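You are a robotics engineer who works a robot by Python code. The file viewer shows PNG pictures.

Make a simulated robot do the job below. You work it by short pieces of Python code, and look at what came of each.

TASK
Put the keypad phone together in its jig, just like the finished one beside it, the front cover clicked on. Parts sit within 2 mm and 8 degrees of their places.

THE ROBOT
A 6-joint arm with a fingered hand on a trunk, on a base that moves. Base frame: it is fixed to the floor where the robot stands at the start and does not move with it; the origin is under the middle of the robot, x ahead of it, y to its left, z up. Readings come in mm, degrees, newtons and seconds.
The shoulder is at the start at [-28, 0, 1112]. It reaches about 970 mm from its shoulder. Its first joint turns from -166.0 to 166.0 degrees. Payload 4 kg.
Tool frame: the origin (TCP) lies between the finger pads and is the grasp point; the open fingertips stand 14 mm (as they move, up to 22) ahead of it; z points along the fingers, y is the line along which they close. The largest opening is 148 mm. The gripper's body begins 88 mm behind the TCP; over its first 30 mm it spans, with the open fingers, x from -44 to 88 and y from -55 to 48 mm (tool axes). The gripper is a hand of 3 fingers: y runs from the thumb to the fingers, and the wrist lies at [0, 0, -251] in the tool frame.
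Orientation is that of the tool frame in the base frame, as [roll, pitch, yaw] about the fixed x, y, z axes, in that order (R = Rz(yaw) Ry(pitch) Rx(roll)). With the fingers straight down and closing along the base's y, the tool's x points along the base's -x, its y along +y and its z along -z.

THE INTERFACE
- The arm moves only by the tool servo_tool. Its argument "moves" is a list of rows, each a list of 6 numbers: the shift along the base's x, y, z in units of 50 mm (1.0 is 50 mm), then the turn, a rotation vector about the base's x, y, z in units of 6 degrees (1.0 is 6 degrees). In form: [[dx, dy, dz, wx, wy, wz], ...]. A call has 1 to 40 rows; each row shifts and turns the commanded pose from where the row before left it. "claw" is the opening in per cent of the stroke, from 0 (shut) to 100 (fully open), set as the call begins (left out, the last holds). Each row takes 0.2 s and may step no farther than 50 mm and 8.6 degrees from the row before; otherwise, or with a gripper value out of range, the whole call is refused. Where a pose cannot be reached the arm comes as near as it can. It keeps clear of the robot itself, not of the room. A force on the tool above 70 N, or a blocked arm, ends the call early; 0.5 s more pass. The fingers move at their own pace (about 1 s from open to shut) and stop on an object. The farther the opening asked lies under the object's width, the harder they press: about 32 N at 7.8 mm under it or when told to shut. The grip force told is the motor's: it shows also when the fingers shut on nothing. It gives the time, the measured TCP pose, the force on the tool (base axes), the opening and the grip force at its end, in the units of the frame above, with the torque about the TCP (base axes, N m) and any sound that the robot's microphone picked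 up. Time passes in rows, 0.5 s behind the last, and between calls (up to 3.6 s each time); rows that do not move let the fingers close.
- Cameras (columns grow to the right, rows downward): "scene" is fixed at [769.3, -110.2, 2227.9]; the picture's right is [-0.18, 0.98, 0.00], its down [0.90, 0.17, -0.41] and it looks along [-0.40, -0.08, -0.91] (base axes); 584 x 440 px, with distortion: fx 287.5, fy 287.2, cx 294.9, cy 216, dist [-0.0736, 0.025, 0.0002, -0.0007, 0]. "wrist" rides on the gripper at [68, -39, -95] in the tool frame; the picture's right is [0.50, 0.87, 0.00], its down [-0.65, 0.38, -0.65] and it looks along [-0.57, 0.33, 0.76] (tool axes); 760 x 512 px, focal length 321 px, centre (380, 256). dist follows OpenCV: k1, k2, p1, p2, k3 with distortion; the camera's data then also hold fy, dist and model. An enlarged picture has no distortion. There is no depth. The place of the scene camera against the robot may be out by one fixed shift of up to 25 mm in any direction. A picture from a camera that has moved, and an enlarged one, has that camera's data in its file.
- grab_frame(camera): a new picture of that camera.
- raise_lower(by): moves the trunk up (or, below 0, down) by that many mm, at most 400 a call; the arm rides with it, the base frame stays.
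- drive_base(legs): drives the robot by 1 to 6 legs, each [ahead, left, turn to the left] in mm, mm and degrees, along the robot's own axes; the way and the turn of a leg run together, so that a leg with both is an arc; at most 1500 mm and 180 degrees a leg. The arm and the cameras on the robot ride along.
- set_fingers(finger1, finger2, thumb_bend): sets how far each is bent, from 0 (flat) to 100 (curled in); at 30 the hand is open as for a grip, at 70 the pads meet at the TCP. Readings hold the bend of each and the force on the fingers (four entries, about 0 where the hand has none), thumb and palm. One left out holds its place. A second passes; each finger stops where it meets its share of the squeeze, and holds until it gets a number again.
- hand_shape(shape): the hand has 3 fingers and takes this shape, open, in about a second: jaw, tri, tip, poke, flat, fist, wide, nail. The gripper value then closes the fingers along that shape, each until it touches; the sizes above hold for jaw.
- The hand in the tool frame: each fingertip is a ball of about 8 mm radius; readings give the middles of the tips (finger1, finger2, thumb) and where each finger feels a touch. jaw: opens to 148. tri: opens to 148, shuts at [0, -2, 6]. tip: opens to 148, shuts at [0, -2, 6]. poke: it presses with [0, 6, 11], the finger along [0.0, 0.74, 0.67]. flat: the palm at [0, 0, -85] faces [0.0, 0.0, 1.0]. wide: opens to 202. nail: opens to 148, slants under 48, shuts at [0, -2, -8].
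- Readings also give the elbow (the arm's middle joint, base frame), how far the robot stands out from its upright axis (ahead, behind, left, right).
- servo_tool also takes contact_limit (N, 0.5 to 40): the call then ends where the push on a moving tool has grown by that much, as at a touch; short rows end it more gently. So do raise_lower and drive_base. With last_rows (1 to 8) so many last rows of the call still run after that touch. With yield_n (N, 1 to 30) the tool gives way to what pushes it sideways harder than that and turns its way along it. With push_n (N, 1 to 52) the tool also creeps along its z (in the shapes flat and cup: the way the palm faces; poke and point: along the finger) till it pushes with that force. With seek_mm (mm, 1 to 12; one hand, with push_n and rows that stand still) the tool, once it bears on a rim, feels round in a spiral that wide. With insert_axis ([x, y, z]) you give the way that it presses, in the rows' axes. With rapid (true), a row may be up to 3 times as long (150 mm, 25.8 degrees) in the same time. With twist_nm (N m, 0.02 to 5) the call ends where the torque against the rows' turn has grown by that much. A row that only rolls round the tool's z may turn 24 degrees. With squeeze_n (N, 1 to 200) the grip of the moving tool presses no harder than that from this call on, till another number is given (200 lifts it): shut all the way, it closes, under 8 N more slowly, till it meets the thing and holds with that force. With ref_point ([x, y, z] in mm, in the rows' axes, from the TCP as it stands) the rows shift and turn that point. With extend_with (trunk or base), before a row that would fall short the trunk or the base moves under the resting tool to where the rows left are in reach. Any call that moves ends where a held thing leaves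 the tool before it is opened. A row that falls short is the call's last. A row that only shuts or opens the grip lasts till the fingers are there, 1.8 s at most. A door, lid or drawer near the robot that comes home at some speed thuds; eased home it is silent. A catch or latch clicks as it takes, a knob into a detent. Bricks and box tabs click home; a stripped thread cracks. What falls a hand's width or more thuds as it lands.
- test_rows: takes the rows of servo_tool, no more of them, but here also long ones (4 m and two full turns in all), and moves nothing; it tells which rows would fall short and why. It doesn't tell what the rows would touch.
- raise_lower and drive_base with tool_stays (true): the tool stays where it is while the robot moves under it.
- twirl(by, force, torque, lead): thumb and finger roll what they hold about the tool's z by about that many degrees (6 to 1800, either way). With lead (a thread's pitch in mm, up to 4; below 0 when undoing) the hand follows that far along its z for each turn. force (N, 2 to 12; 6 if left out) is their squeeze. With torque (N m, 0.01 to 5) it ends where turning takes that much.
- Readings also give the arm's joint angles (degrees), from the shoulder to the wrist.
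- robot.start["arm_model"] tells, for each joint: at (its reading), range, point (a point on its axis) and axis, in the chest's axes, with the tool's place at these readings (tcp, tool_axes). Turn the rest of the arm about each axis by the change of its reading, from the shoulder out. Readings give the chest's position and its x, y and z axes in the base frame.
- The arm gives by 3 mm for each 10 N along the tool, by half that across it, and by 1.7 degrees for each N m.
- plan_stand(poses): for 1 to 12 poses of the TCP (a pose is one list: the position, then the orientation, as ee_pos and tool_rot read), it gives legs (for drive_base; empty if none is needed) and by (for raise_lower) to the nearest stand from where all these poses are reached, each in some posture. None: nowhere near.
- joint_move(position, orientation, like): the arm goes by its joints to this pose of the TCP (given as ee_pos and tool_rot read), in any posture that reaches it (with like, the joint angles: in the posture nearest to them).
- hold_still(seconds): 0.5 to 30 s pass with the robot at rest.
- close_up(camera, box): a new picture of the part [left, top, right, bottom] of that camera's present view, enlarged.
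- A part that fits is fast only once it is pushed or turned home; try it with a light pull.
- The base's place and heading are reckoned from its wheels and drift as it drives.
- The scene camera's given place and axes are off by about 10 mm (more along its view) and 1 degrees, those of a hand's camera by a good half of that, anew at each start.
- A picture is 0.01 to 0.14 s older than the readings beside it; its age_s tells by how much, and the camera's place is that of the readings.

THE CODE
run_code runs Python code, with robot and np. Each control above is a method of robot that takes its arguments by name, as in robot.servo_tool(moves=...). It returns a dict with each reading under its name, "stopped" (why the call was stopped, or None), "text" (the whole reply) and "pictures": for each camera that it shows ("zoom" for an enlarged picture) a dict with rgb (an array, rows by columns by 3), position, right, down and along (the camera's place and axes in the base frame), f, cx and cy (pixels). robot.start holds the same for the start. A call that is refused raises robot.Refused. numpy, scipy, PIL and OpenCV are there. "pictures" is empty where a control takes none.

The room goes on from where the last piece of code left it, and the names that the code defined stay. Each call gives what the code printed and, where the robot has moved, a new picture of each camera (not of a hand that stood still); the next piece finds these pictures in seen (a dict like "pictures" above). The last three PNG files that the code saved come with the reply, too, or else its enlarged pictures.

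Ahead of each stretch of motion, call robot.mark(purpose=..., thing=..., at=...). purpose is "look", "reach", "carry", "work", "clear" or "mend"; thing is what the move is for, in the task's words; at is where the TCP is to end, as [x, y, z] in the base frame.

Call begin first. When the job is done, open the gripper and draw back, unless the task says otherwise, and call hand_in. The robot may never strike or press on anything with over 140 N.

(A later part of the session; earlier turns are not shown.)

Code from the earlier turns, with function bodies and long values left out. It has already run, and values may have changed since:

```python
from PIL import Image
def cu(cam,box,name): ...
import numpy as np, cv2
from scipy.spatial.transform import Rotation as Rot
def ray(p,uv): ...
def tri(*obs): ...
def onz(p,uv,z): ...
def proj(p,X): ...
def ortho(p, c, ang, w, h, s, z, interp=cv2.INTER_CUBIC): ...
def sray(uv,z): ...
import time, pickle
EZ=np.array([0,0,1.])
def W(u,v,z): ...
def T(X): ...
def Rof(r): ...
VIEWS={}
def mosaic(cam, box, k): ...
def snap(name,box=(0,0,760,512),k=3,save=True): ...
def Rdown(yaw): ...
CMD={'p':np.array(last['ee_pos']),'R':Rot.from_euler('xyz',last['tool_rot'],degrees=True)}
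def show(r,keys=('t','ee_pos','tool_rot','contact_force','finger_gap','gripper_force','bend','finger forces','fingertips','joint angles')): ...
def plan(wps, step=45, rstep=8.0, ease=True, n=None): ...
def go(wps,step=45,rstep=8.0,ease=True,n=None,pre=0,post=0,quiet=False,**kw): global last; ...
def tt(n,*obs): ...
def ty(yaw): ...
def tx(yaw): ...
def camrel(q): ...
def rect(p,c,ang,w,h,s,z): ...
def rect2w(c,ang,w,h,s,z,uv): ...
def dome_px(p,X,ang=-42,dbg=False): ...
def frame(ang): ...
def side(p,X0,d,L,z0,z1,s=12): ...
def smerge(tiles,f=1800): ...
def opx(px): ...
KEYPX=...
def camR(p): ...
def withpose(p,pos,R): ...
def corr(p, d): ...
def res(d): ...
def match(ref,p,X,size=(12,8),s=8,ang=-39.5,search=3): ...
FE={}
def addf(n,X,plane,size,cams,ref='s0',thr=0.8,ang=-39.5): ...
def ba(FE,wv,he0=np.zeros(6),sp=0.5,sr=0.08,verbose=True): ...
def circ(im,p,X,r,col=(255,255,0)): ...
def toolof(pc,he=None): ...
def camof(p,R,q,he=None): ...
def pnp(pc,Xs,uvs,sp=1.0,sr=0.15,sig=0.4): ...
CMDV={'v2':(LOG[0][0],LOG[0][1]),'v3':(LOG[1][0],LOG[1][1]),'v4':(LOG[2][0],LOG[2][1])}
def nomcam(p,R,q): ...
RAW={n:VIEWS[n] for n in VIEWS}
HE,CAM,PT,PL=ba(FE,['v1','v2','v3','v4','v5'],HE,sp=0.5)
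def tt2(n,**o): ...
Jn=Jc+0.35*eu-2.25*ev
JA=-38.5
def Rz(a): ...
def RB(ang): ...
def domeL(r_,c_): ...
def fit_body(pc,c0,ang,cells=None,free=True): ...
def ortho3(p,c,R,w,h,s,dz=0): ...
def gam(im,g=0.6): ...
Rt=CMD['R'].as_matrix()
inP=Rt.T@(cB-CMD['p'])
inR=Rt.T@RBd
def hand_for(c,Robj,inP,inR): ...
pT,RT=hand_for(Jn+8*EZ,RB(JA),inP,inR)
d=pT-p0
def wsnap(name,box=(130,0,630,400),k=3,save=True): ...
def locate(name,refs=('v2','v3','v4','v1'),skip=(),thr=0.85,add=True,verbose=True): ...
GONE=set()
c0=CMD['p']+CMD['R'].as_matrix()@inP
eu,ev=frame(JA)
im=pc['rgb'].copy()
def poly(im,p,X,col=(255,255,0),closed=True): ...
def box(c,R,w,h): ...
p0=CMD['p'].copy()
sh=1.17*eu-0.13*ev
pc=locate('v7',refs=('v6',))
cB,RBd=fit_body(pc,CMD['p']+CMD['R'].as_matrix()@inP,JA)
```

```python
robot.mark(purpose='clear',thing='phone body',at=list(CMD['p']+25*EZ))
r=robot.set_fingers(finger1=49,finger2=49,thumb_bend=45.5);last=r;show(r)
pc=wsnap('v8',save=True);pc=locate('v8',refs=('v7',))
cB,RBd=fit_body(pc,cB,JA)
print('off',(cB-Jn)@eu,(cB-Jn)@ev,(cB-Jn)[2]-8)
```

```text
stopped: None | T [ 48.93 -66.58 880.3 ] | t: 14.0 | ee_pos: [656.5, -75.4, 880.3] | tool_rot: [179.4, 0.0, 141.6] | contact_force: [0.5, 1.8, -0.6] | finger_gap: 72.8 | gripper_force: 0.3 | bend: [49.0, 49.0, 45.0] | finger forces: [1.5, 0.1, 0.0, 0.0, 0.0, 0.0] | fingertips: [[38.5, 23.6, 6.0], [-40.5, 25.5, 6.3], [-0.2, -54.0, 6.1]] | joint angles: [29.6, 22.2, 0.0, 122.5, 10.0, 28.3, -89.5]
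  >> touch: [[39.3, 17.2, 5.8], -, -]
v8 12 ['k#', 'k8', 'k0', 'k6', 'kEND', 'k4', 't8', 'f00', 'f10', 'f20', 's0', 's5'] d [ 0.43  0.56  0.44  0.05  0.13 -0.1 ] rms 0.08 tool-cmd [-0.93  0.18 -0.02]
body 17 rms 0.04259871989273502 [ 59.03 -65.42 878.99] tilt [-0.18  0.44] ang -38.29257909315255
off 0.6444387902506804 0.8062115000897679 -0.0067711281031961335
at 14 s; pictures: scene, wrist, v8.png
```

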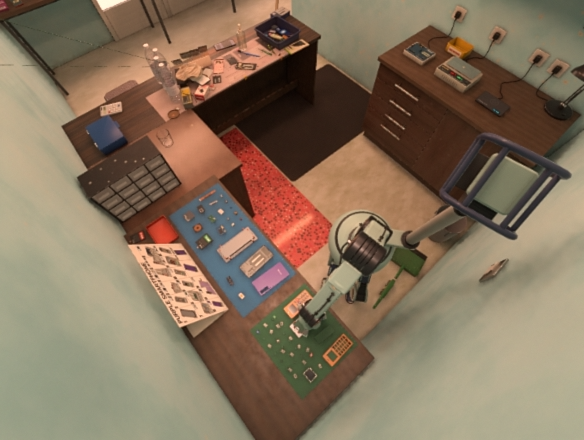

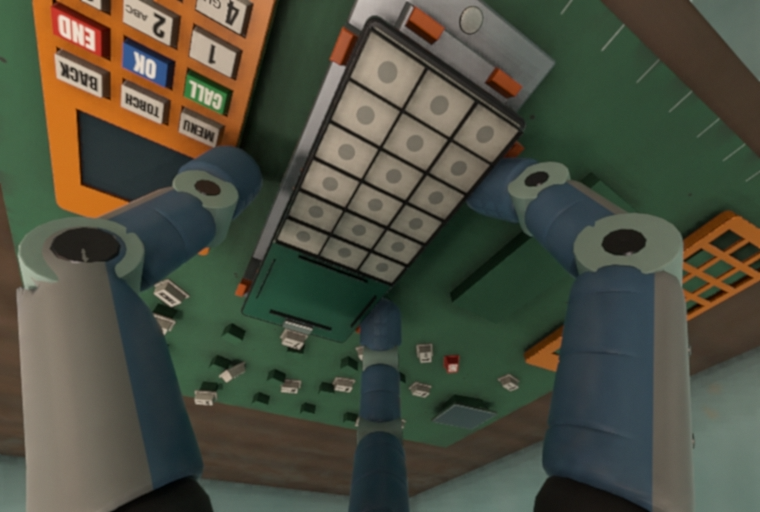

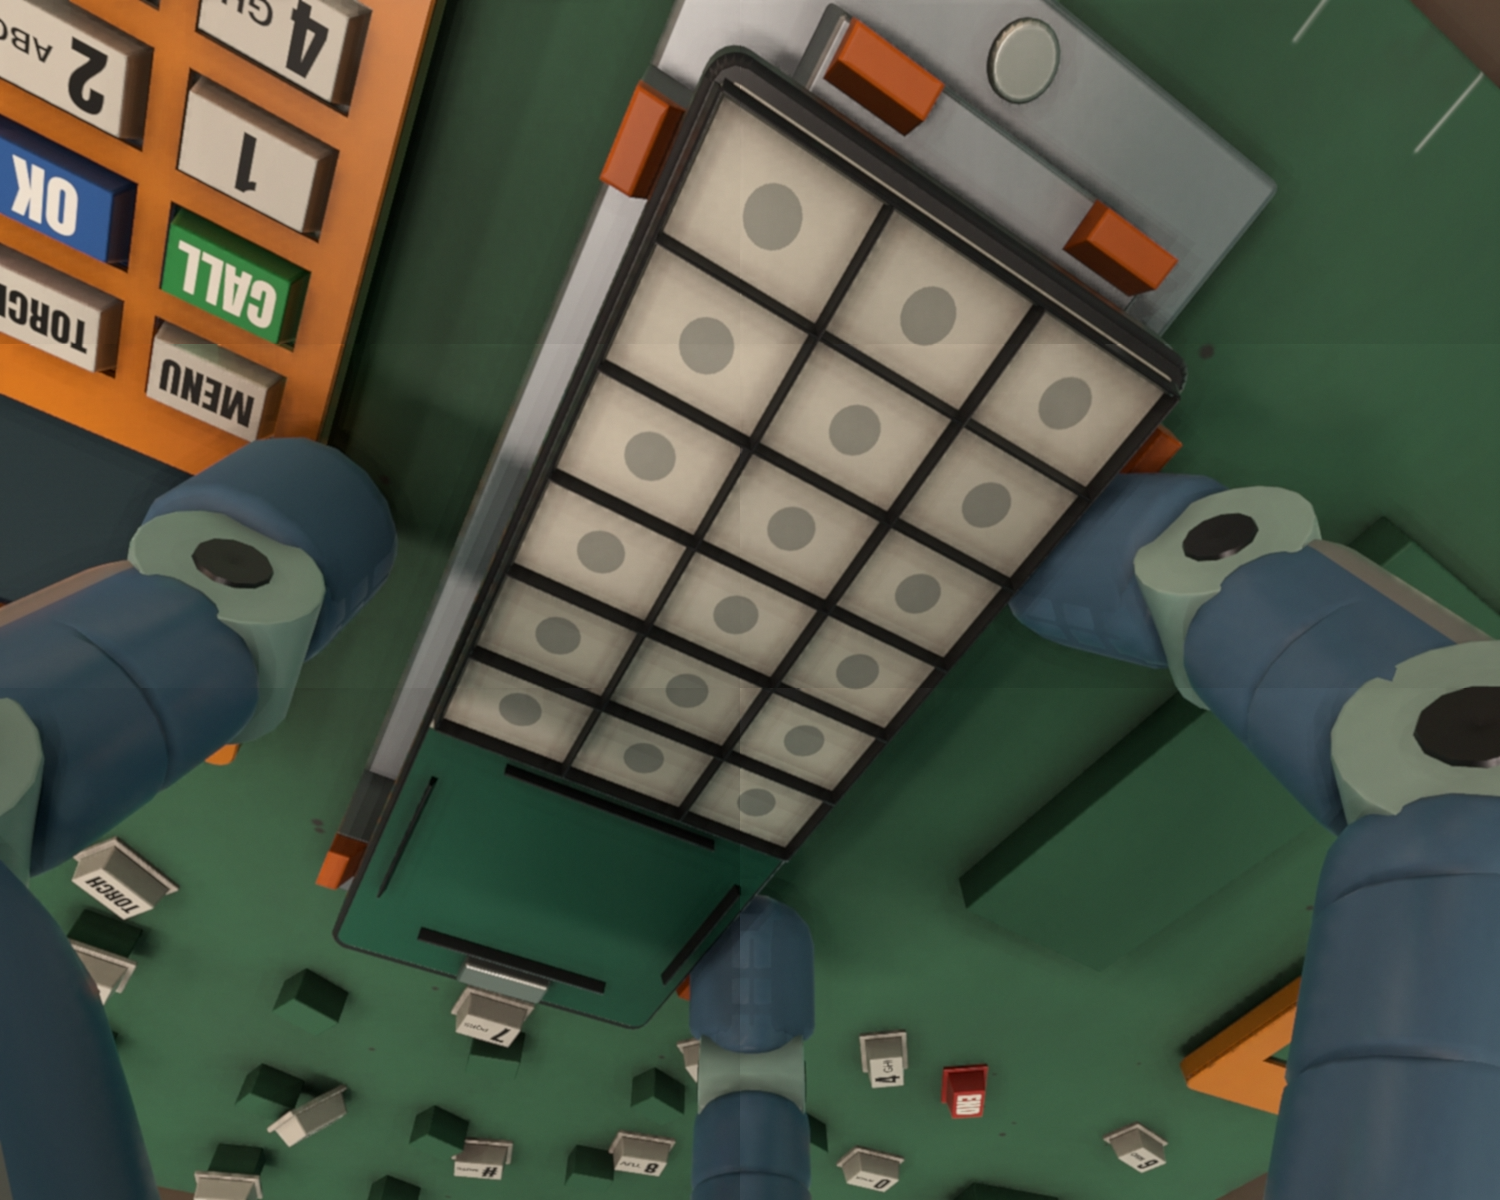

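```python
p0=CMD['p'].copy()
Sc=W((232-630)/3+14,(570-353)/3+3,0)
robot.mark(purpose='clear',thing='phone body',at=list(W(10,-25,935)))
r=go([(p0-4*eu,CMD['R']),(p0-4.5*eu+8*EZ,CMD['R'])],n=3,ease=False,quiet=True) if False else None
rows1,p1,R1=plan([(p0-4*eu,CMD['R'])],n=1)
CMD['p']=p1
rows2,p2,R2=plan([(p1+16*EZ,CMD['R']),(W(10,-25,935),Rdown(140))],step=25)
r=robot.servo_tool(moves=rows1+rows2);last=r;CMD['p'],CMD['R']=p2,R2;show(r)
robot.mark(purpose='reach',thing='screen',at=list(Sc+868*EZ))
r=robot.hand_shape(shape='nail');last=r;print(r['text'])
pc=wsnap('v9',box=(60,0,700,430),k=2.5)
```

```text
stopped: None | T [  8.07 -25.36 934.6 ] | t: 15.8 | ee_pos: [714.3, -70.1, 934.6] | tool_rot: [179.8, -0.3, 140.3] | contact_force: [0.5, 0.9, 0.1] | finger_gap: 72.4 | gripper_force: 0.1 | bend: [49.0, 49.0, 45.0] | finger forces: [0.0, 0.0, 0.0, 0.0, 0.0, 0.0] | fingertips: [[39.4, 22.8, 7.1], [-39.7, 23.3, 5.8], [-0.2, -54.0, 6.1]] | joint angles: [25.7, 20.6, 0.0, 111.4, 5.7, 40.9, -79.8]
t: 16.7
ee_pos: [714.2, -70.3, 934.8]
tool_rot: [179.8, -0.3, 140.3]
contact_force: [-0.3, 0.3, 0.1]
moment: [-0.01, 0.01, 0.0]
finger_gap: 144.7
gripper_force: 0.0
shape: nail
bend: [31.0, 31.0, 31.0]
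finger forces: [0.0, 0.1, 0.0, 0.1, 0.0, 0.1]
fingertips: [[70.1, 40.0, 6.8], [-69.6, 40.3, 7.4], [-0.7, -80.5, 5.4]]
joint angles: [25.8, 20.5, 0.0, 111.5, 5.8, 40.8, -79.9]
elbow: [491.4, 49.4, 1423.3]
trunk travel left (down, up): [-262.0, 54.0]
robot x, y, heading: [322.3, 123.3, 0.2]
stands out: [481.0, 286.0, 359.0, 269.0]
chest position: [263.3, 121.9, 1115.9]
chest axes: [[0.9895, 0.0056, -0.1444], [-0.0057, 1.0, 0.0], [0.1444, 0.0008, 0.9895]]
at 17 s; pictures: scene, wrist, v9.png
```

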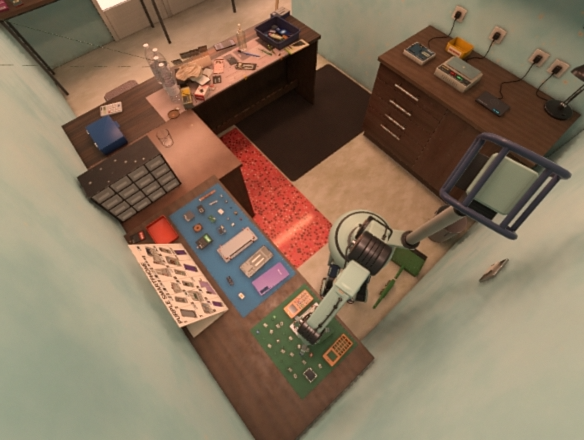

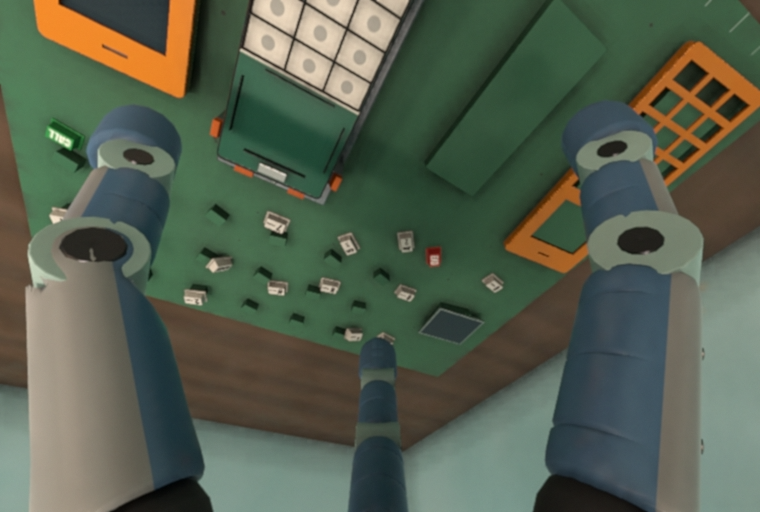

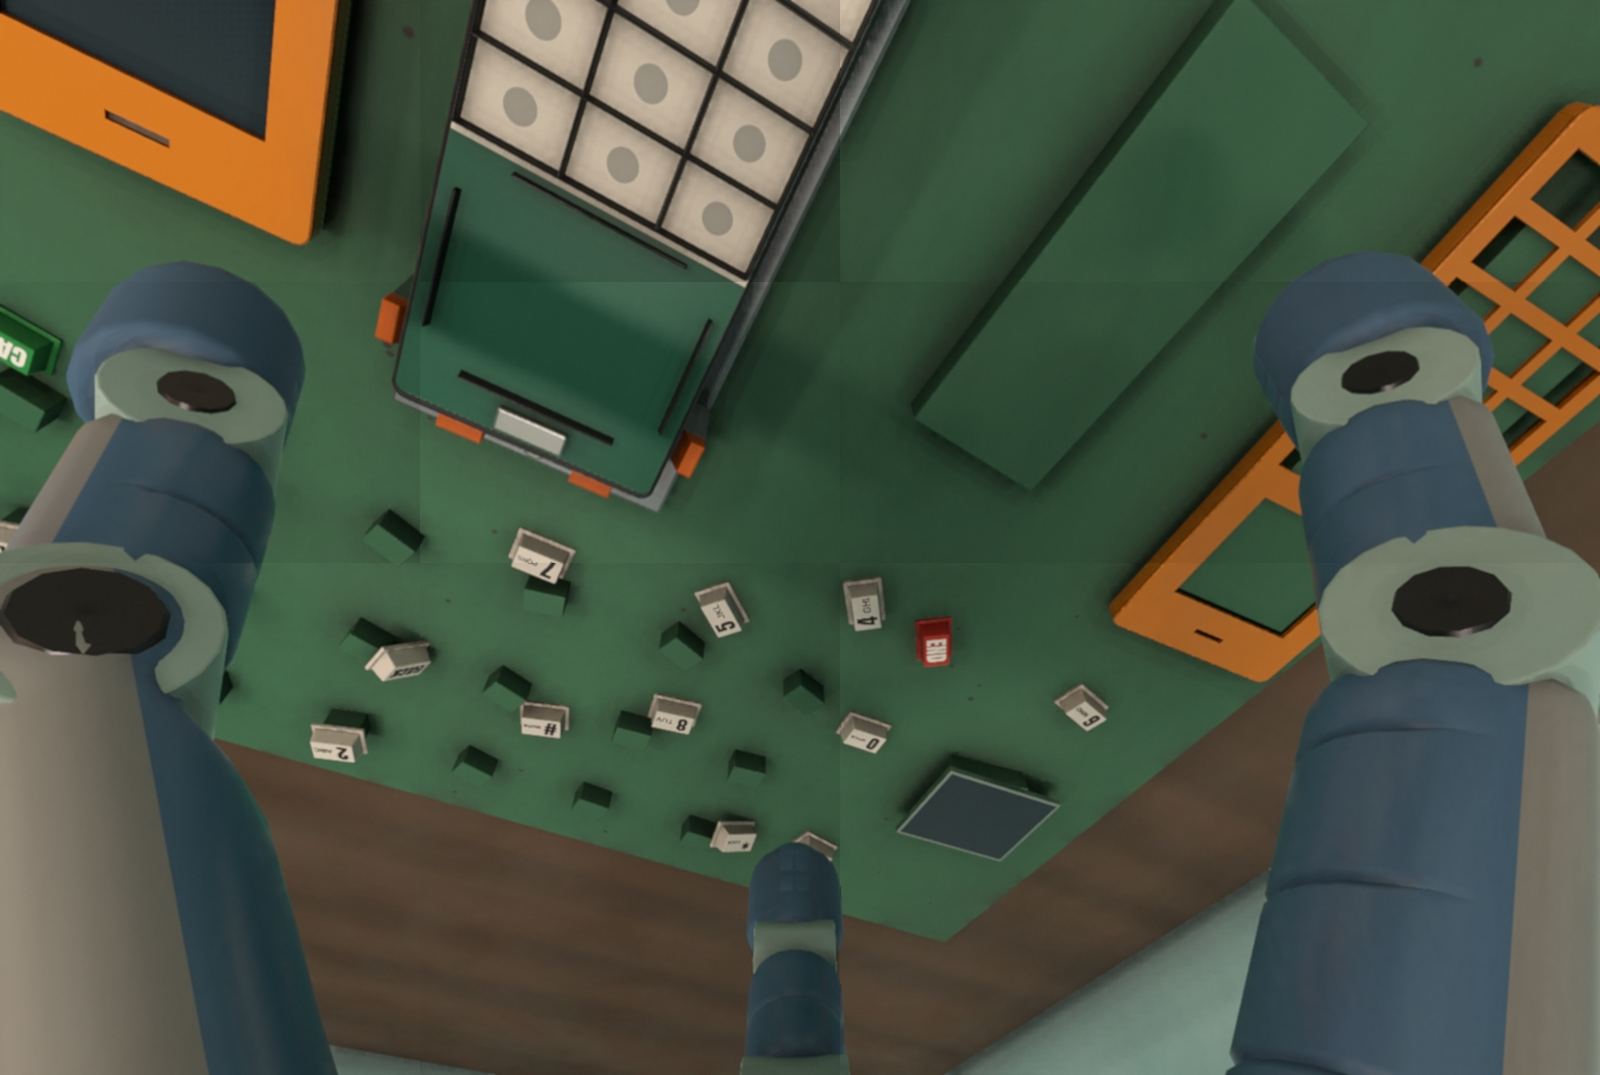

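```python
pc=locate('v9',refs=('v3','v6','v2'))
cB,RBd=fit_body(pc,cB,JA)
print('off',(cB-Jn)@eu,(cB-Jn)@ev,(cB-Jn)[2]-8)
def zoomat(name,X,k=6,save=None):
    # enlarged wrist picture round X, with the located pose of view `name`
    pc=CAM[name];d=np.array(X)-pc['position'];z=d@pc['along'];u=380+321*(d@pc['right'])/z;v=256+321*(d@pc['down'])/z
    w,h=760/k,512/k;x0=min(max(u-w/2,0),760-w);y0=min(max(v-h/2,0),512-h)
    p=robot.close_up(camera='wrist',box=[x0,y0,x0+w,y0+h])['pictures']['zoom']
    q=withpose(p,pc['position'],camR(pc))
    if save: Image.fromarray(gam(q['rgb'],0.8)).save(save+'.png')
    return q
def szoom(X,k=6,save=None):
    pc=CAM['s0'];d=np.array(X)-pc['position'];z=d@pc['along'];n=np.array([d@pc['right'],d@pc['down']])/z
    r2=n@n;n=n*(1-0.0736*r2+0.025*r2*r2);u=294.9+287.5*n[0];v=216+287.2*n[1];w,h=584/k,440/k
    p=robot.close_up(camera='scene',box=[u-w/2,v-h/2,u+w/2,v+h/2])['pictures']['zoom']
    q=withpose(p,pc['position'],camR(pc))
    if save: Image.fromarray(q['rgb']).save(save+'.png')
    return q
zs9=zoomat('v9',Sc+860*EZ,save='a')
zb9=zoomat('v9',onz(CAM['s0'],opx(KEYPX['BACK']),857),save='b')
zt9=zoomat('v9',onz(CAM['s0'],opx(KEYPX['*']),857),save='c')
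```

```text
v9 12 ['k#', 'k2', 'k8', 'k0', 'k5', 'k7', 'k6', 'kEND', 'k4', 's0', 's4', 's5'] d [-0.09  0.05  0.25  0.06  0.3  -0.06] rms 0.17 tool-cmd [-0.55 -0.18 -0.24]
body 6 rms 0.02174341681355407 [ 58.46 -65.68 878.33] tilt [-0.13 -0.17] ang -38.49004474200501
off 0.06822644976119041 0.5610371648945183 -0.6722489081638514
at 17 s; pictures: a.png, b.png, c.png
```

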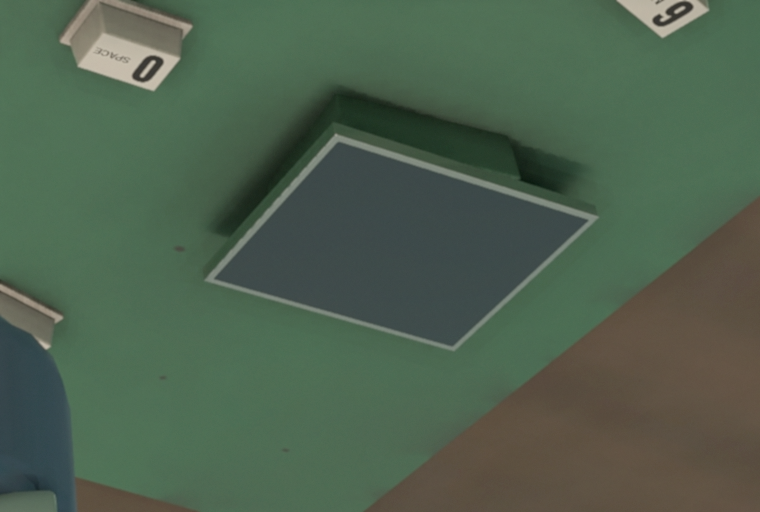

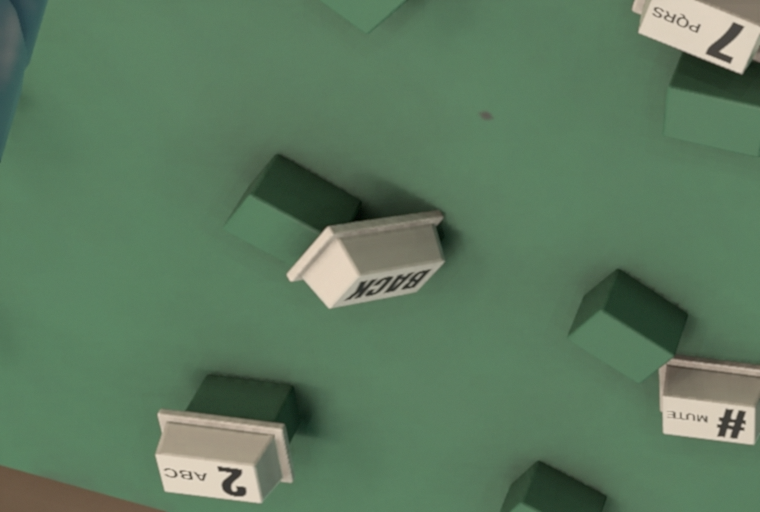

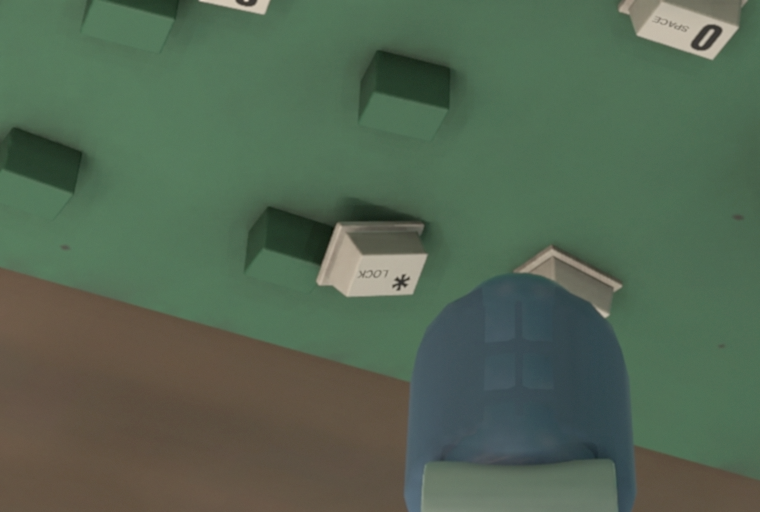

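```python
cs=[tri((zs9,a),(CAM['v1'],b),(CAM['s0'],opx(c))) for a,b,c in zip([(336,134),(599,216),(455,350),(205,279)],[(776,1173),(823,1246),(738,1273),(687,1202)],[(304,405),(168,413),(161,302),(298,294)])]
for X,e in cs: print(T(X),e)
X=np.array([c[0] for c in cs]);print([np.linalg.norm(X[i]-X[(i+1)%4]) for i in range(4)])
Sc=X.mean(0);d=(X[3]-X[0])+(X[2]-X[1]);SA=np.degrees(np.arctan2(d[1],d[0]));print(T(Sc),SA)
print('thick',np.linalg.norm(proj(zs9,X[0])-proj(zs9,X[0]-2*EZ)))
Image.fromarray(np.hstack([gam(ortho(p,Sc,SA,56,48,10,Sc[2]),0.8) for p in (zs9,CAM['v1'],CAM['s0'])])).save('o.png')
```

```text
[-95.5   54.98 861.46] [0.1, 0.2, 0.1]
[-140.02   52.34  860.35] [0.2, 0.4, 0.5]
[-142.8    88.15  860.27] [0.4, 0.6, 0.3]
[-98.12  90.84 861.15] [0.2, 0.4, 0.6]
[np.float64(44.61468127365281), np.float64(35.923885760560516), np.float64(44.76330914216142), np.float64(35.95332863865419)]
[-119.11   71.58  860.81] -35.18772342002599
thick 11.695104179084288
at 17 s; pictures: o.png
```

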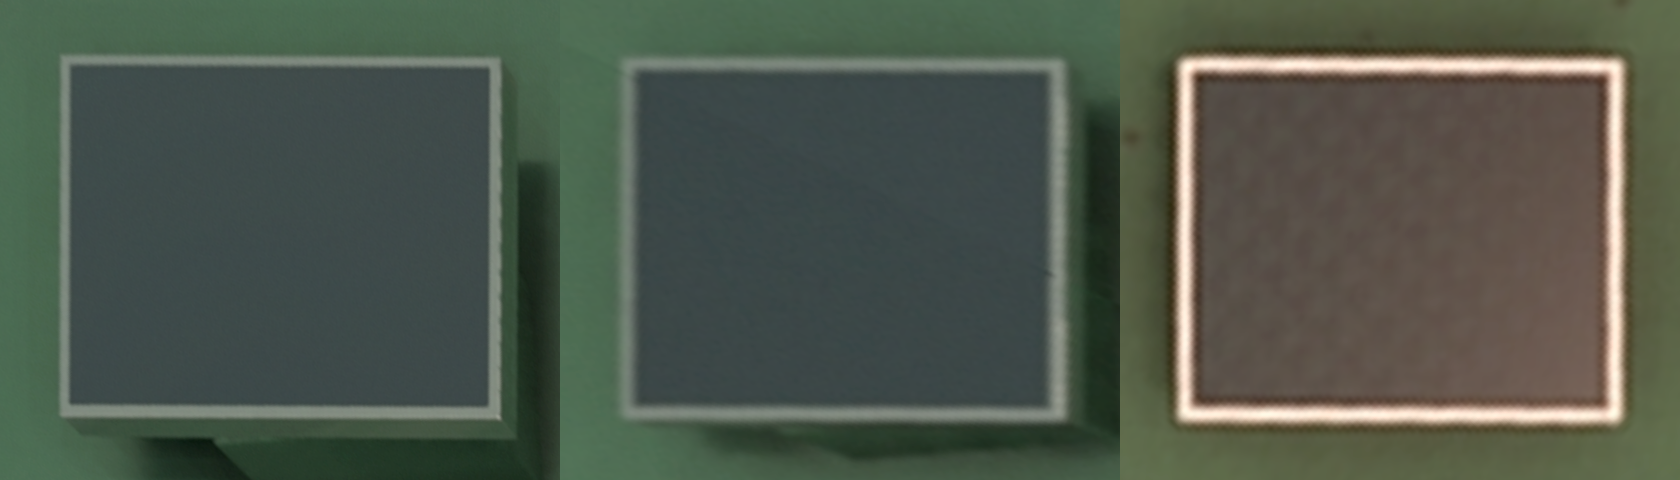

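```python
Sc=W(-119.1,71.8,860.7);yawS=SA+90
tg=Sc+4.8*ty(yawS);tg[2]=890
print(robot.test_rows(moves=plan([(tg,Rdown(yawS))])[0])['text'])
r=go([(tg,Rdown(yawS))],claw=39,squeeze_n=5)
pc=wsnap('v10',box=(150,60,610,400),k=3.3)
```

```text
every row is in reach
fingertips at the last pose, as now bent (base frame): [[947.0, -1.0, 883.0], [866.0, -116.0, 883.0], [808.0, 11.0, 884.0]]
stopped: None | T [-120.12   76.07  889.4 ] | t: 19.6 | ee_pos: [874.1, -35.7, 889.4] | tool_rot: [179.9, 0.0, 54.8] | contact_force: [-0.9, 0.9, -0.3] | finger_gap: 57.2 | gripper_force: 0.1 | bend: [56.0, 57.0, 45.0] | finger forces: [0.0, 0.0, 0.0, 0.1, 0.0, 0.0] | fingertips: [[31.9, 17.6, -2.3], [-30.5, 17.3, -3.4], [-0.3, -36.9, -3.2]] | joint angles: [15.7, 41.3, 0.0, 79.6, 2.9, 51.2, 18.2]
  cmd-meas [-0.02 -0.84  0.6 ]
at 20 s; pictures: scene, wrist, v10.png
```

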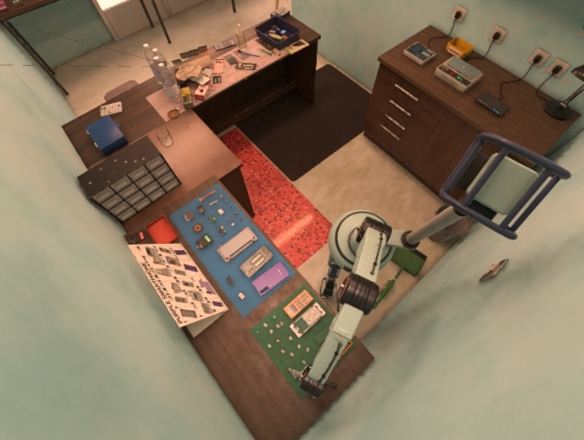

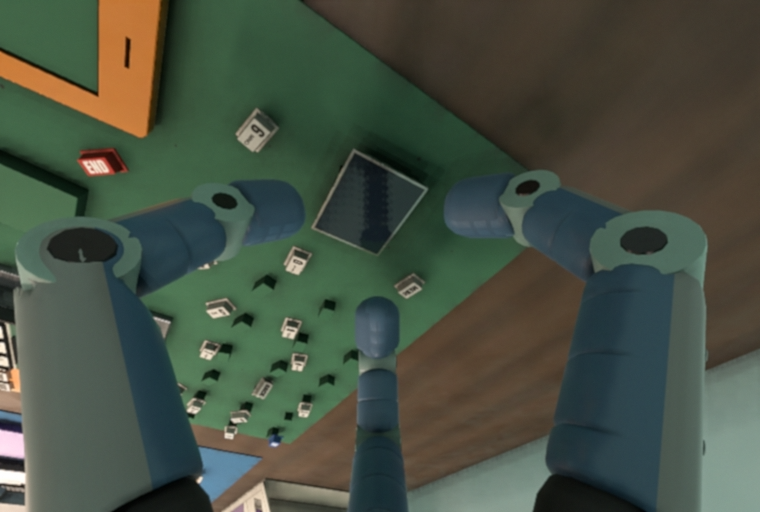

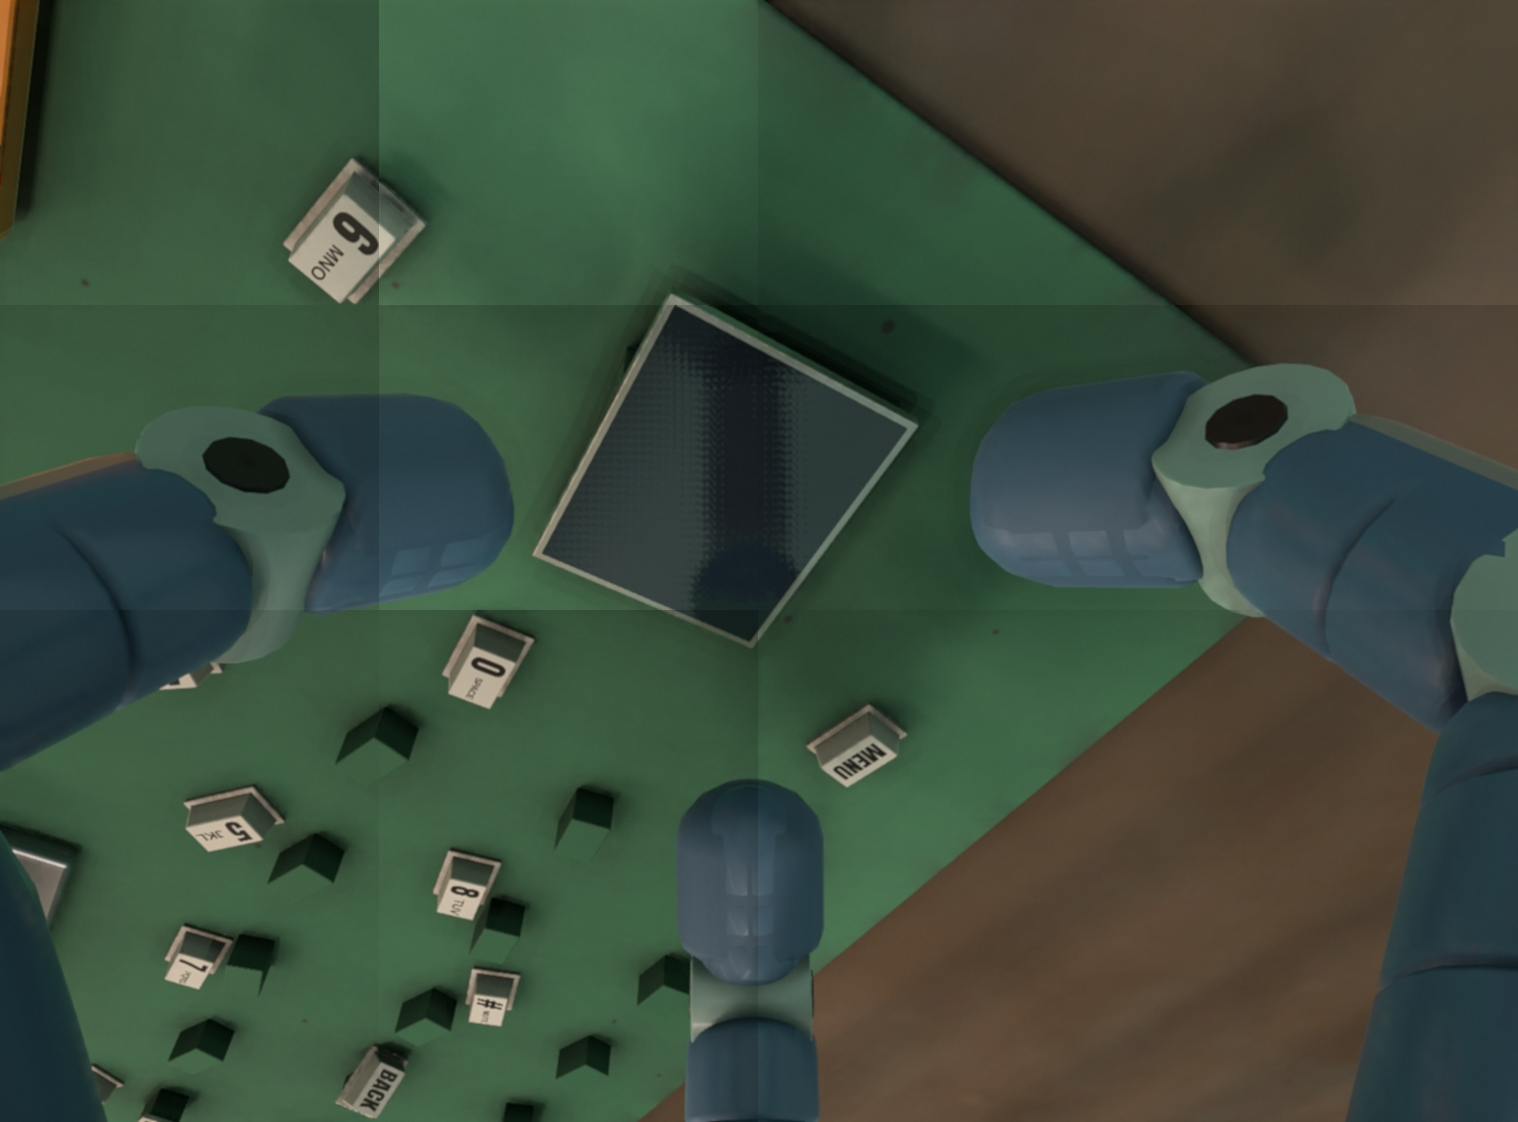

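```python
def addobs(name,refs,search=4,thr=0.85):
    pc=corr(VIEWS[name],HE);n_=0
    for n in FE:
        if n[0]=='d' or n in GONE: continue
        best=None
        for rf in refs:
            if rf in FE[n]['obs']:
                m=match(CAM[rf],pc,PT[n],{'k':(8,6),'f':(10,6)}.get(n[0],(4,4)),search=search)
                if m and m[1]>thr and (best is None or m[1]>best[1]): best=m
        if best: FE[n]['obs'][name]=best[0];n_+=1;print(n,T(onz(pc,best[0],PT[n][2]))[:2]-T(PT[n])[:2],round(best[1],2),end='; ')
    print(n_)
addobs('v10',('v9','v3','v2','v1'))
# more mat spots seen in v9 and v10
for i,uv in enumerate([(85,283),(395,285),(887,326),(789,619),(996,631),(304,1020)]):
    X=onz(corr(VIEWS['v10'],HE),uv,850.5);print(i,T(X))
    ob={'v10':np.array(uv,float)}
    for k in ('v9','v3','v2','v1','s0','v6'):
        m=match(corr(VIEWS['v10'],HE),CAM[k],X,(3,3),search=3)
        if m and m[1]>0.75: ob[k]=m[0];print('  ',k,round(m[1],2),T(onz(CAM[k],m[0],850.5))[:2])
```

```text
kMENU [0.27 1.7 ] 0.93; k# [1.49 1.72] 0.98; k8 [1.05 1.49] 0.99; k0 [0.41 1.23] 0.98; k5 [1.13 1.02] 0.99; k7 [1.74 1.14] 0.98; k6 [-0.06  0.86] 0.98; s5 [1.94 1.47] 0.98; 8
0 [-95.52  -8.06 850.5 ]
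   v9 0.98 [-95.58  -8.69]
   v3 0.78 [-95.6   -8.75]
   v2 0.93 [-95.71  -8.72]
   v1 0.97 [-95.61  -8.73]
   s0 0.92 [-95.77  -8.76]
   v6 0.97 [-95.61  -8.71]
1 [-117.19   25.05  850.5 ]
   v3 0.91 [-115.08   26.31]
   v2 0.89 [-116.79   27.64]
   v1 0.89 [-116.07   25.14]
   s0 0.92 [-114.72   24.45]
   v6 0.9 [-115.     25.79]
2 [-147.93   81.41  850.5 ]
   v3 0.77 [-149.92   83.66]
   s0 0.93 [-147.8    80.07]
3 [-99.42  99.35 850.5 ]
   v9 0.92 [-99.75  97.96]
   v3 0.92 [-99.61  97.88]
   v2 0.83 [-101.2    99.54]
   v1 0.96 [-99.58  97.72]
   s0 0.92 [-99.86  97.77]
4 [-116.19  129.56  850.5 ]
   v9 0.9 [-116.09  128.3 ]
   v3 0.91 [-116.09  128.02]
   v1 0.88 [-116.03  127.92]
   s0 0.89 [-116.35  128.03]
5 [ 65.97  73.37 850.5 ]
   v9 0.98 [64.03 71.89]
   v2 0.99 [64.06 71.96]
   v1 0.97 [64.02 71.95]
   s0 0.97 [64.07 71.93]
   v6 0.98 [64.06 71.96]
at 20 s; pictures: none, as the robot has not moved
```

```python
for i,uv,ks in [(0,(85,283),('v9','v2','v1','s0','v6')),(2,(887,326),('s0',)),(3,(789,619),('v9','v3','v1','s0')),(4,(996,631),('v9','v3','v1','s0'))]:
    p10=corr(VIEWS['v10'],HE);X=onz(p10,uv,850.5);ob={'v10':np.array(uv,float)}
    for k in ks:
        m=match(p10,CAM[k],X,(3,3),search=3)
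        if m: ob[k]=m[0]
    FE[f'sp{i}']=dict(X=X,obs=ob,plane='mat')
for n in PT: FE[n]['X']=PT[n]
for n in FE:
    for k in ('v7','v8'): FE[n]['obs'].pop(k,None)
t0=time.time()
HE,CAM2,PT,PL=ba(FE,['v1','v2','v3','v4','v5','v6','v9','v10'],HE,sp=0.4,sr=0.1);CAM.update(CAM2);print(time.time()-t0)
q=VIEWS['v10'];pc=CAM['v10'];p,R=toolof(pc)
im=q['rgb'].copy()
for t_ in [[31.3,18.0,-3],[-31.3,18.0,-3],[0,-36.3,-3]]: circ(im,pc,p+R@np.array(t_),8)
Image.fromarray(im[300:]).save('o.png')
```

```text
he [ 1.39 -1.67 -1.13 -0.01  0.14  0.82] +- [0.92 2.87 3.28 0.05 0.14 0.16]
scene [ 1.01 -0.81 11.61  0.1  -0.53 -0.16]
v1 [-0.15 -0.66 -0.12 -0.01  0.05  0.1 ]
v2 [ 0.73  0.13  0.1  -0.07 -0.11  0.02]
v3 [-0.19  0.28 -0.26  0.02 -0.09 -0.07]
v4 [ 0.04  0.09 -0.01 -0.06 -0.04  0.03]
v5 [-0.06 -0.17 -0.36 -0.02 -0.03  0.01]
v6 [ 0.3   0.18  0.24 -0.    0.11 -0.11]
v9 [-0.17  0.21  0.    0.09  0.3  -0.05]
v10 [-0.09 -0.48  0.42  0.06 -0.    0.07]
{'dome': np.float64(866.62), 'fin': np.float64(865.0), 'klow': np.float64(856.88), 'kup': np.float64(864.9), 'mat': np.float64(850.65)} rms 0.41452338506425523 0.15112405501023812
21.089985132217407
at 20 s; pictures: o.png
```

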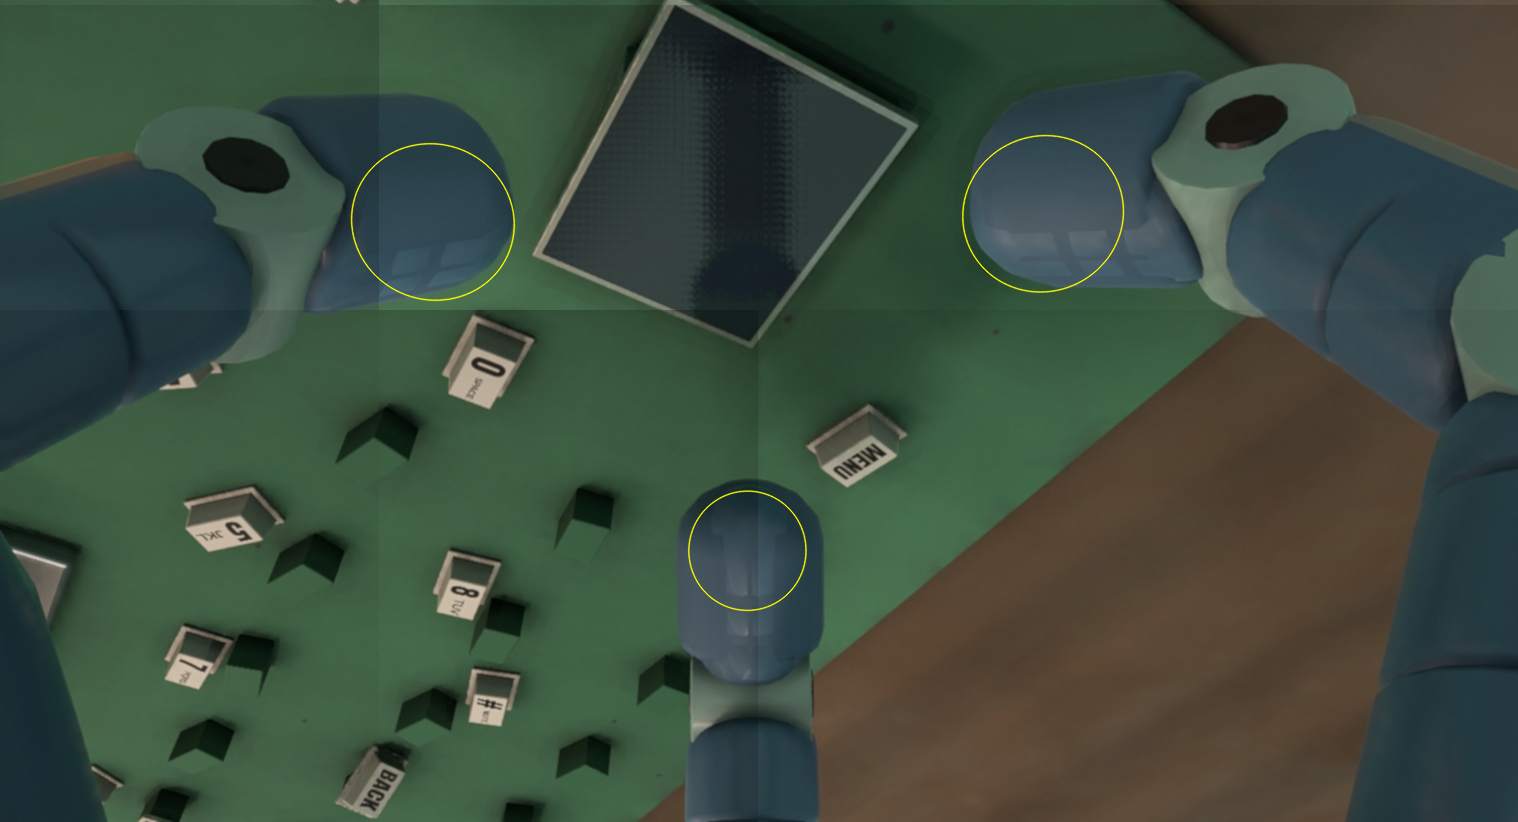

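```python
pc=CAM['v10']
z6_=zoomat('v10',PT['k6']-3*EZ,save='a')
zs=zoomat('v10',Sc,k=5,save='b')
p,R=toolof(pc);zf=zoomat('v10',p+R@np.array([31,18,-3]),save='c')
```

```text
at 20 s; pictures: a.png, b.png, c.png
```

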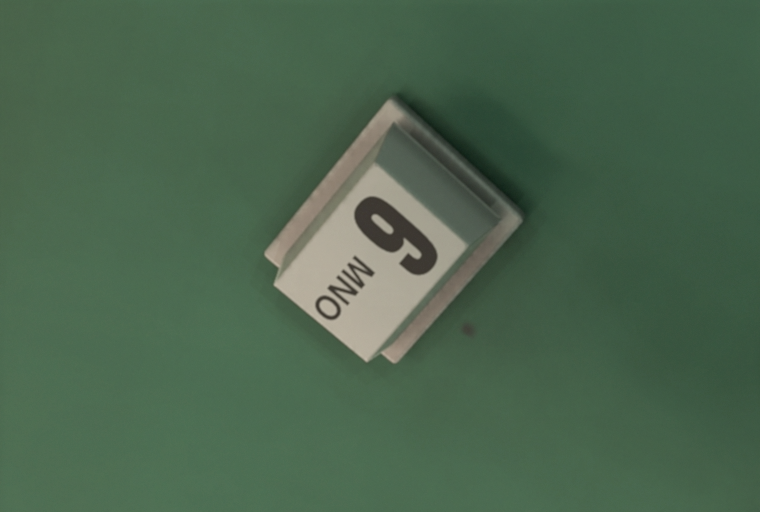

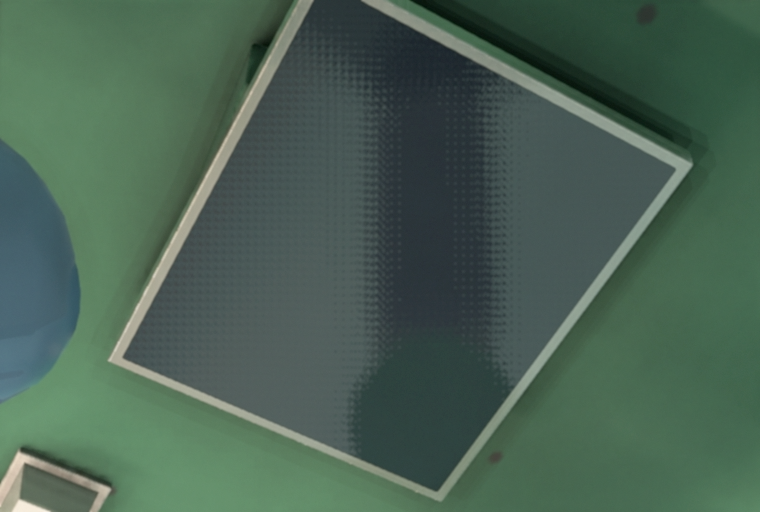

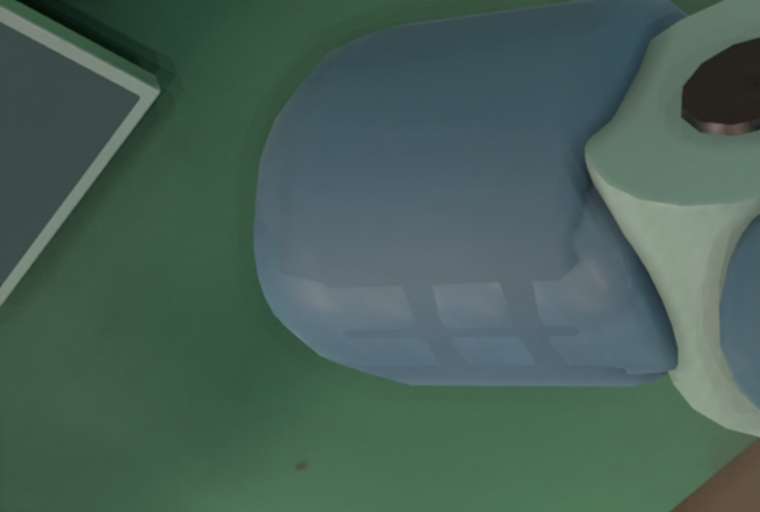

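```python
zk=PL['klow'];zm=PL['mat']
def sides(X): return [round(float(np.linalg.norm(X[i]-X[(i+1)%4])),2) for i in range(4)]
top=np.array([onz(z6_,u,zk) for u in [(373,161),(469,244),(368,363),(273,284)]]);print('top',sides(top),T(top.mean(0)))
for zf_ in (0.6,0.8,1.0):
    fl=np.array([onz(z6_,u,zm+zf_) for u in [(392,97),(523,219),(396,365),(263,256)]]);print('flange',sides(fl),T(fl.mean(0)))
b=np.array([onz(z6_,u,zm+0.8) for u in [(394,122),(501,219)]]);print('cap base',np.linalg.norm(b[0]-b[1]),T(b.mean(0))-T(top.mean(0)))
zs9c=withpose(zs9,CAM['v9']['position'],camR(CAM['v9']))
cs=[tri((zs9c,a),(pc,b)) for a,b in zip([(336,134),(599,216),(455,350),(205,279)],[(532,554),(672,297),(918,426),(752,648)])]
for X,e in cs: print(T(X),e)
X=np.array([c[0] for c in cs]);print(sides(X))
Sc=X.mean(0);d=(X[3]-X[0])+(X[2]-X[1]);SA=np.degrees(np.arctan2(d[1],d[0]));print(T(Sc),SA)
print('tool',T(p),T(CMD['p']),R.T@(Sc-p))
# wall profile from the stored close view of the body
pc5=corr(VIEWS['v8'],HE);cB8,R8=fit_body(CAM['v8'],cB,JA)
Image.fromarray(gam(ortho3(CAM['v8'],cB8+R8@np.array([8.5,-43.6,0]),R8,44,44,26),0.5)).save('o.png')
print(R8.T@(CAM['v8']['position']-cB8))
```

```text
top [7.16, 11.7, 7.25, 11.56] [-120.69   18.75  856.88]
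flange [10.38, 14.97, 10.49, 15.21] [-120.45   18.77  851.25]
flange [10.36, 14.94, 10.48, 15.19] [-120.54   18.79  851.45]
flange [10.35, 14.92, 10.46, 15.17] [-120.64   18.81  851.65]
cap base 8.398265651027005 [-6.05  1.57 -5.43]
[-95.66  56.38 860.95] [0.0, 0.0]
[-139.11   53.49  861.06] [0.3, 0.3]
[-141.8    89.06  861.07] [0.2, 0.2]
[-98.14  92.1  860.97] [0.1, 0.1]
[43.55, 35.67, 43.77, 35.81]
[-118.68   72.76  861.01] -35.344867612370685
tool [-119.57   76.41  889.28] [-119.46   76.59  890.  ] [-0.66 -3.71 28.27]
body 17 rms 0.04256569339006069 [ 59.03 -65.42 878.99] tilt [-0.18  0.44] ang -38.29255239573141
[ 30.64 -71.37  95.7 ]
at 20 s; pictures: o.png
```

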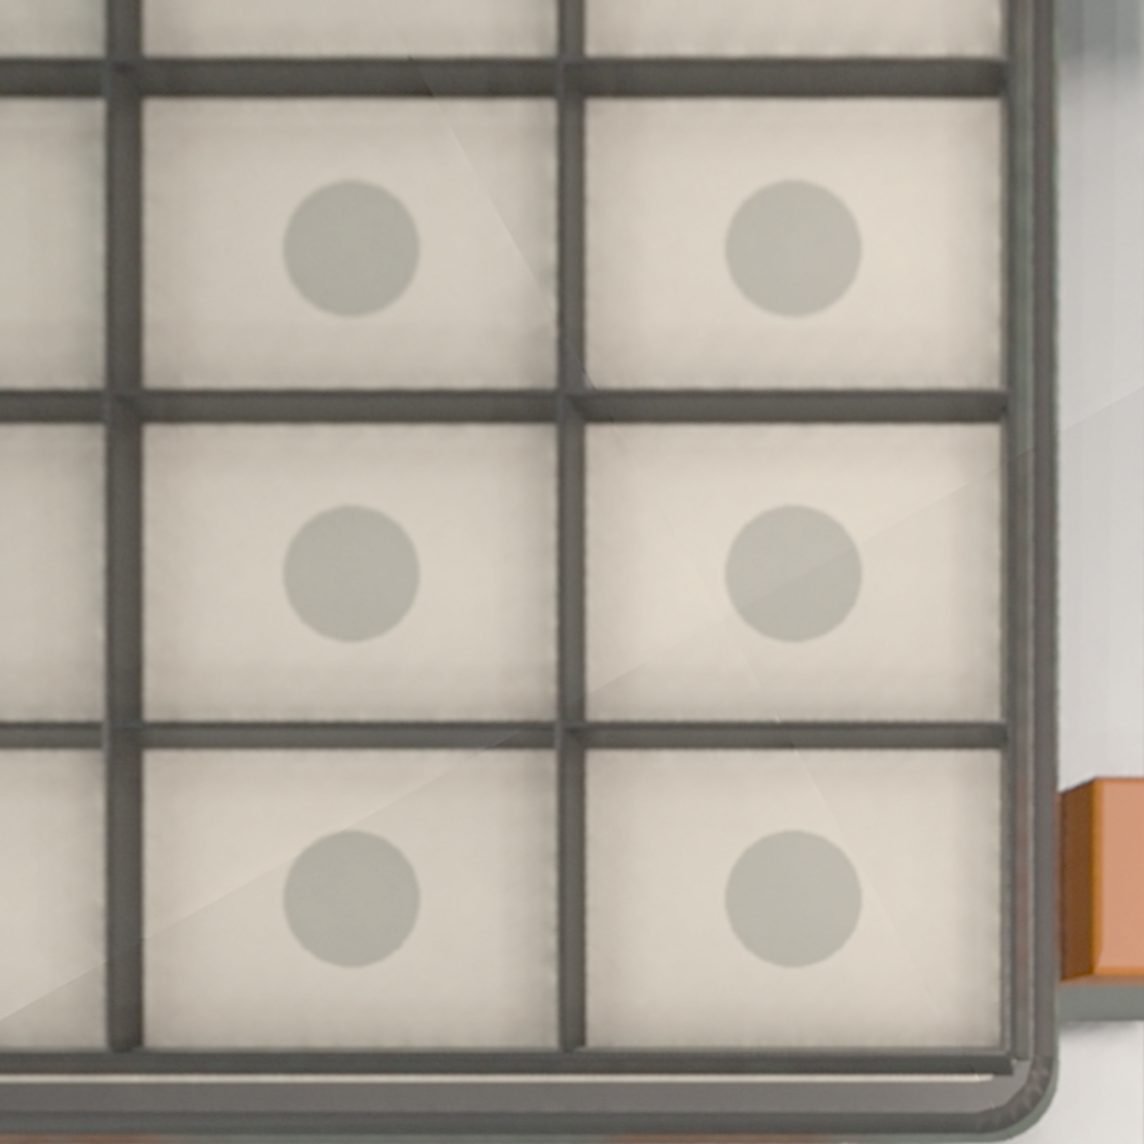

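```python
yawS=SA+90
tg=Sc+6*ty(yawS);tg[2]=875
tg2=tg.copy();tg2[2]=853
rows,p_,R_=plan([(tg,Rdown(yawS))],n=3,ease=False)
r=go([(tg,Rdown(yawS)),(tg2,Rdown(yawS))],step=3,contact_limit=2.5)
print(r['text'])
pc=wsnap('v11',box=(200,120,560,380),k=4.2)
```

```text
stopped: stopped in row 13: the force on the tool changed by as much as was asked; the commanded pose now lies on the row's line, as far along as the tool got | T [-119.25   77.69  859.  ] | t: 22.8 | ee_pos: [874.8, -37.4, 859.0] | tool_rot: [180.0, 0.0, 54.8] | contact_force: [-0.4, 0.1, 1.3] | finger_gap: 57.2 | gripper_force: 0.1 | bend: [56.0, 57.0, 45.0] | finger forces: [0.1, 0.1, 0.1, 0.0, 0.3, 0.0] | fingertips: [[31.9, 17.6, -2.3], [-30.5, 17.3, -3.4], [-0.3, -36.9, -3.2]] | joint angles: [15.7, 44.4, 0.0, 79.1, 3.1, 48.5, 17.9]
  >> touch: [-, -, [-0.2, -35.9, 6.3]]
  cmd-meas [ 0.72 -0.78 -6.  ]
t: 22.8
ee_pos: [874.8, -37.4, 859.0]
tool_rot: [180.0, 0.0, 54.8]
contact_force: [-0.4, 0.1, 1.3]
moment: [0.01, -0.01, -0.02]
finger_gap: 57.2
gripper_force: 0.1
shape: nail
bend: [56.0, 57.0, 45.0]
finger forces: [0.1, 0.1, 0.1, 0.0, 0.3, 0.0]
fingertips: [[31.9, 17.6, -2.3], [-30.5, 17.3, -3.4], [-0.3, -36.9, -3.2]]
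touch: [-, -, [-0.2, -35.9, 6.3]]
joint angles: [15.7, 44.4, 0.0, 79.1, 3.1, 48.5, 17.9]
elbow: [602.6, 43.4, 1312.0]
joints allow a turn about the tool's z of: [150.0, -190.0]
trunk travel left (down, up): [-262.0, 54.0]
robot x, y, heading: [322.3, 123.3, 0.2]
stands out: [630.0, 286.0, 359.0, 260.0]
chest position: [263.2, 121.9, 1115.9]
chest axes: [[0.9895, 0.0056, -0.1444], [-0.0057, 1.0, 0.0], [0.1444, 0.0008, 0.9895]]
stopped in row 13: the force on the tool changed by as much as was asked; the commanded pose now lies on the row's line, as far along as the tool got
at 23 s; pictures: scene, wrist, v11.png
```

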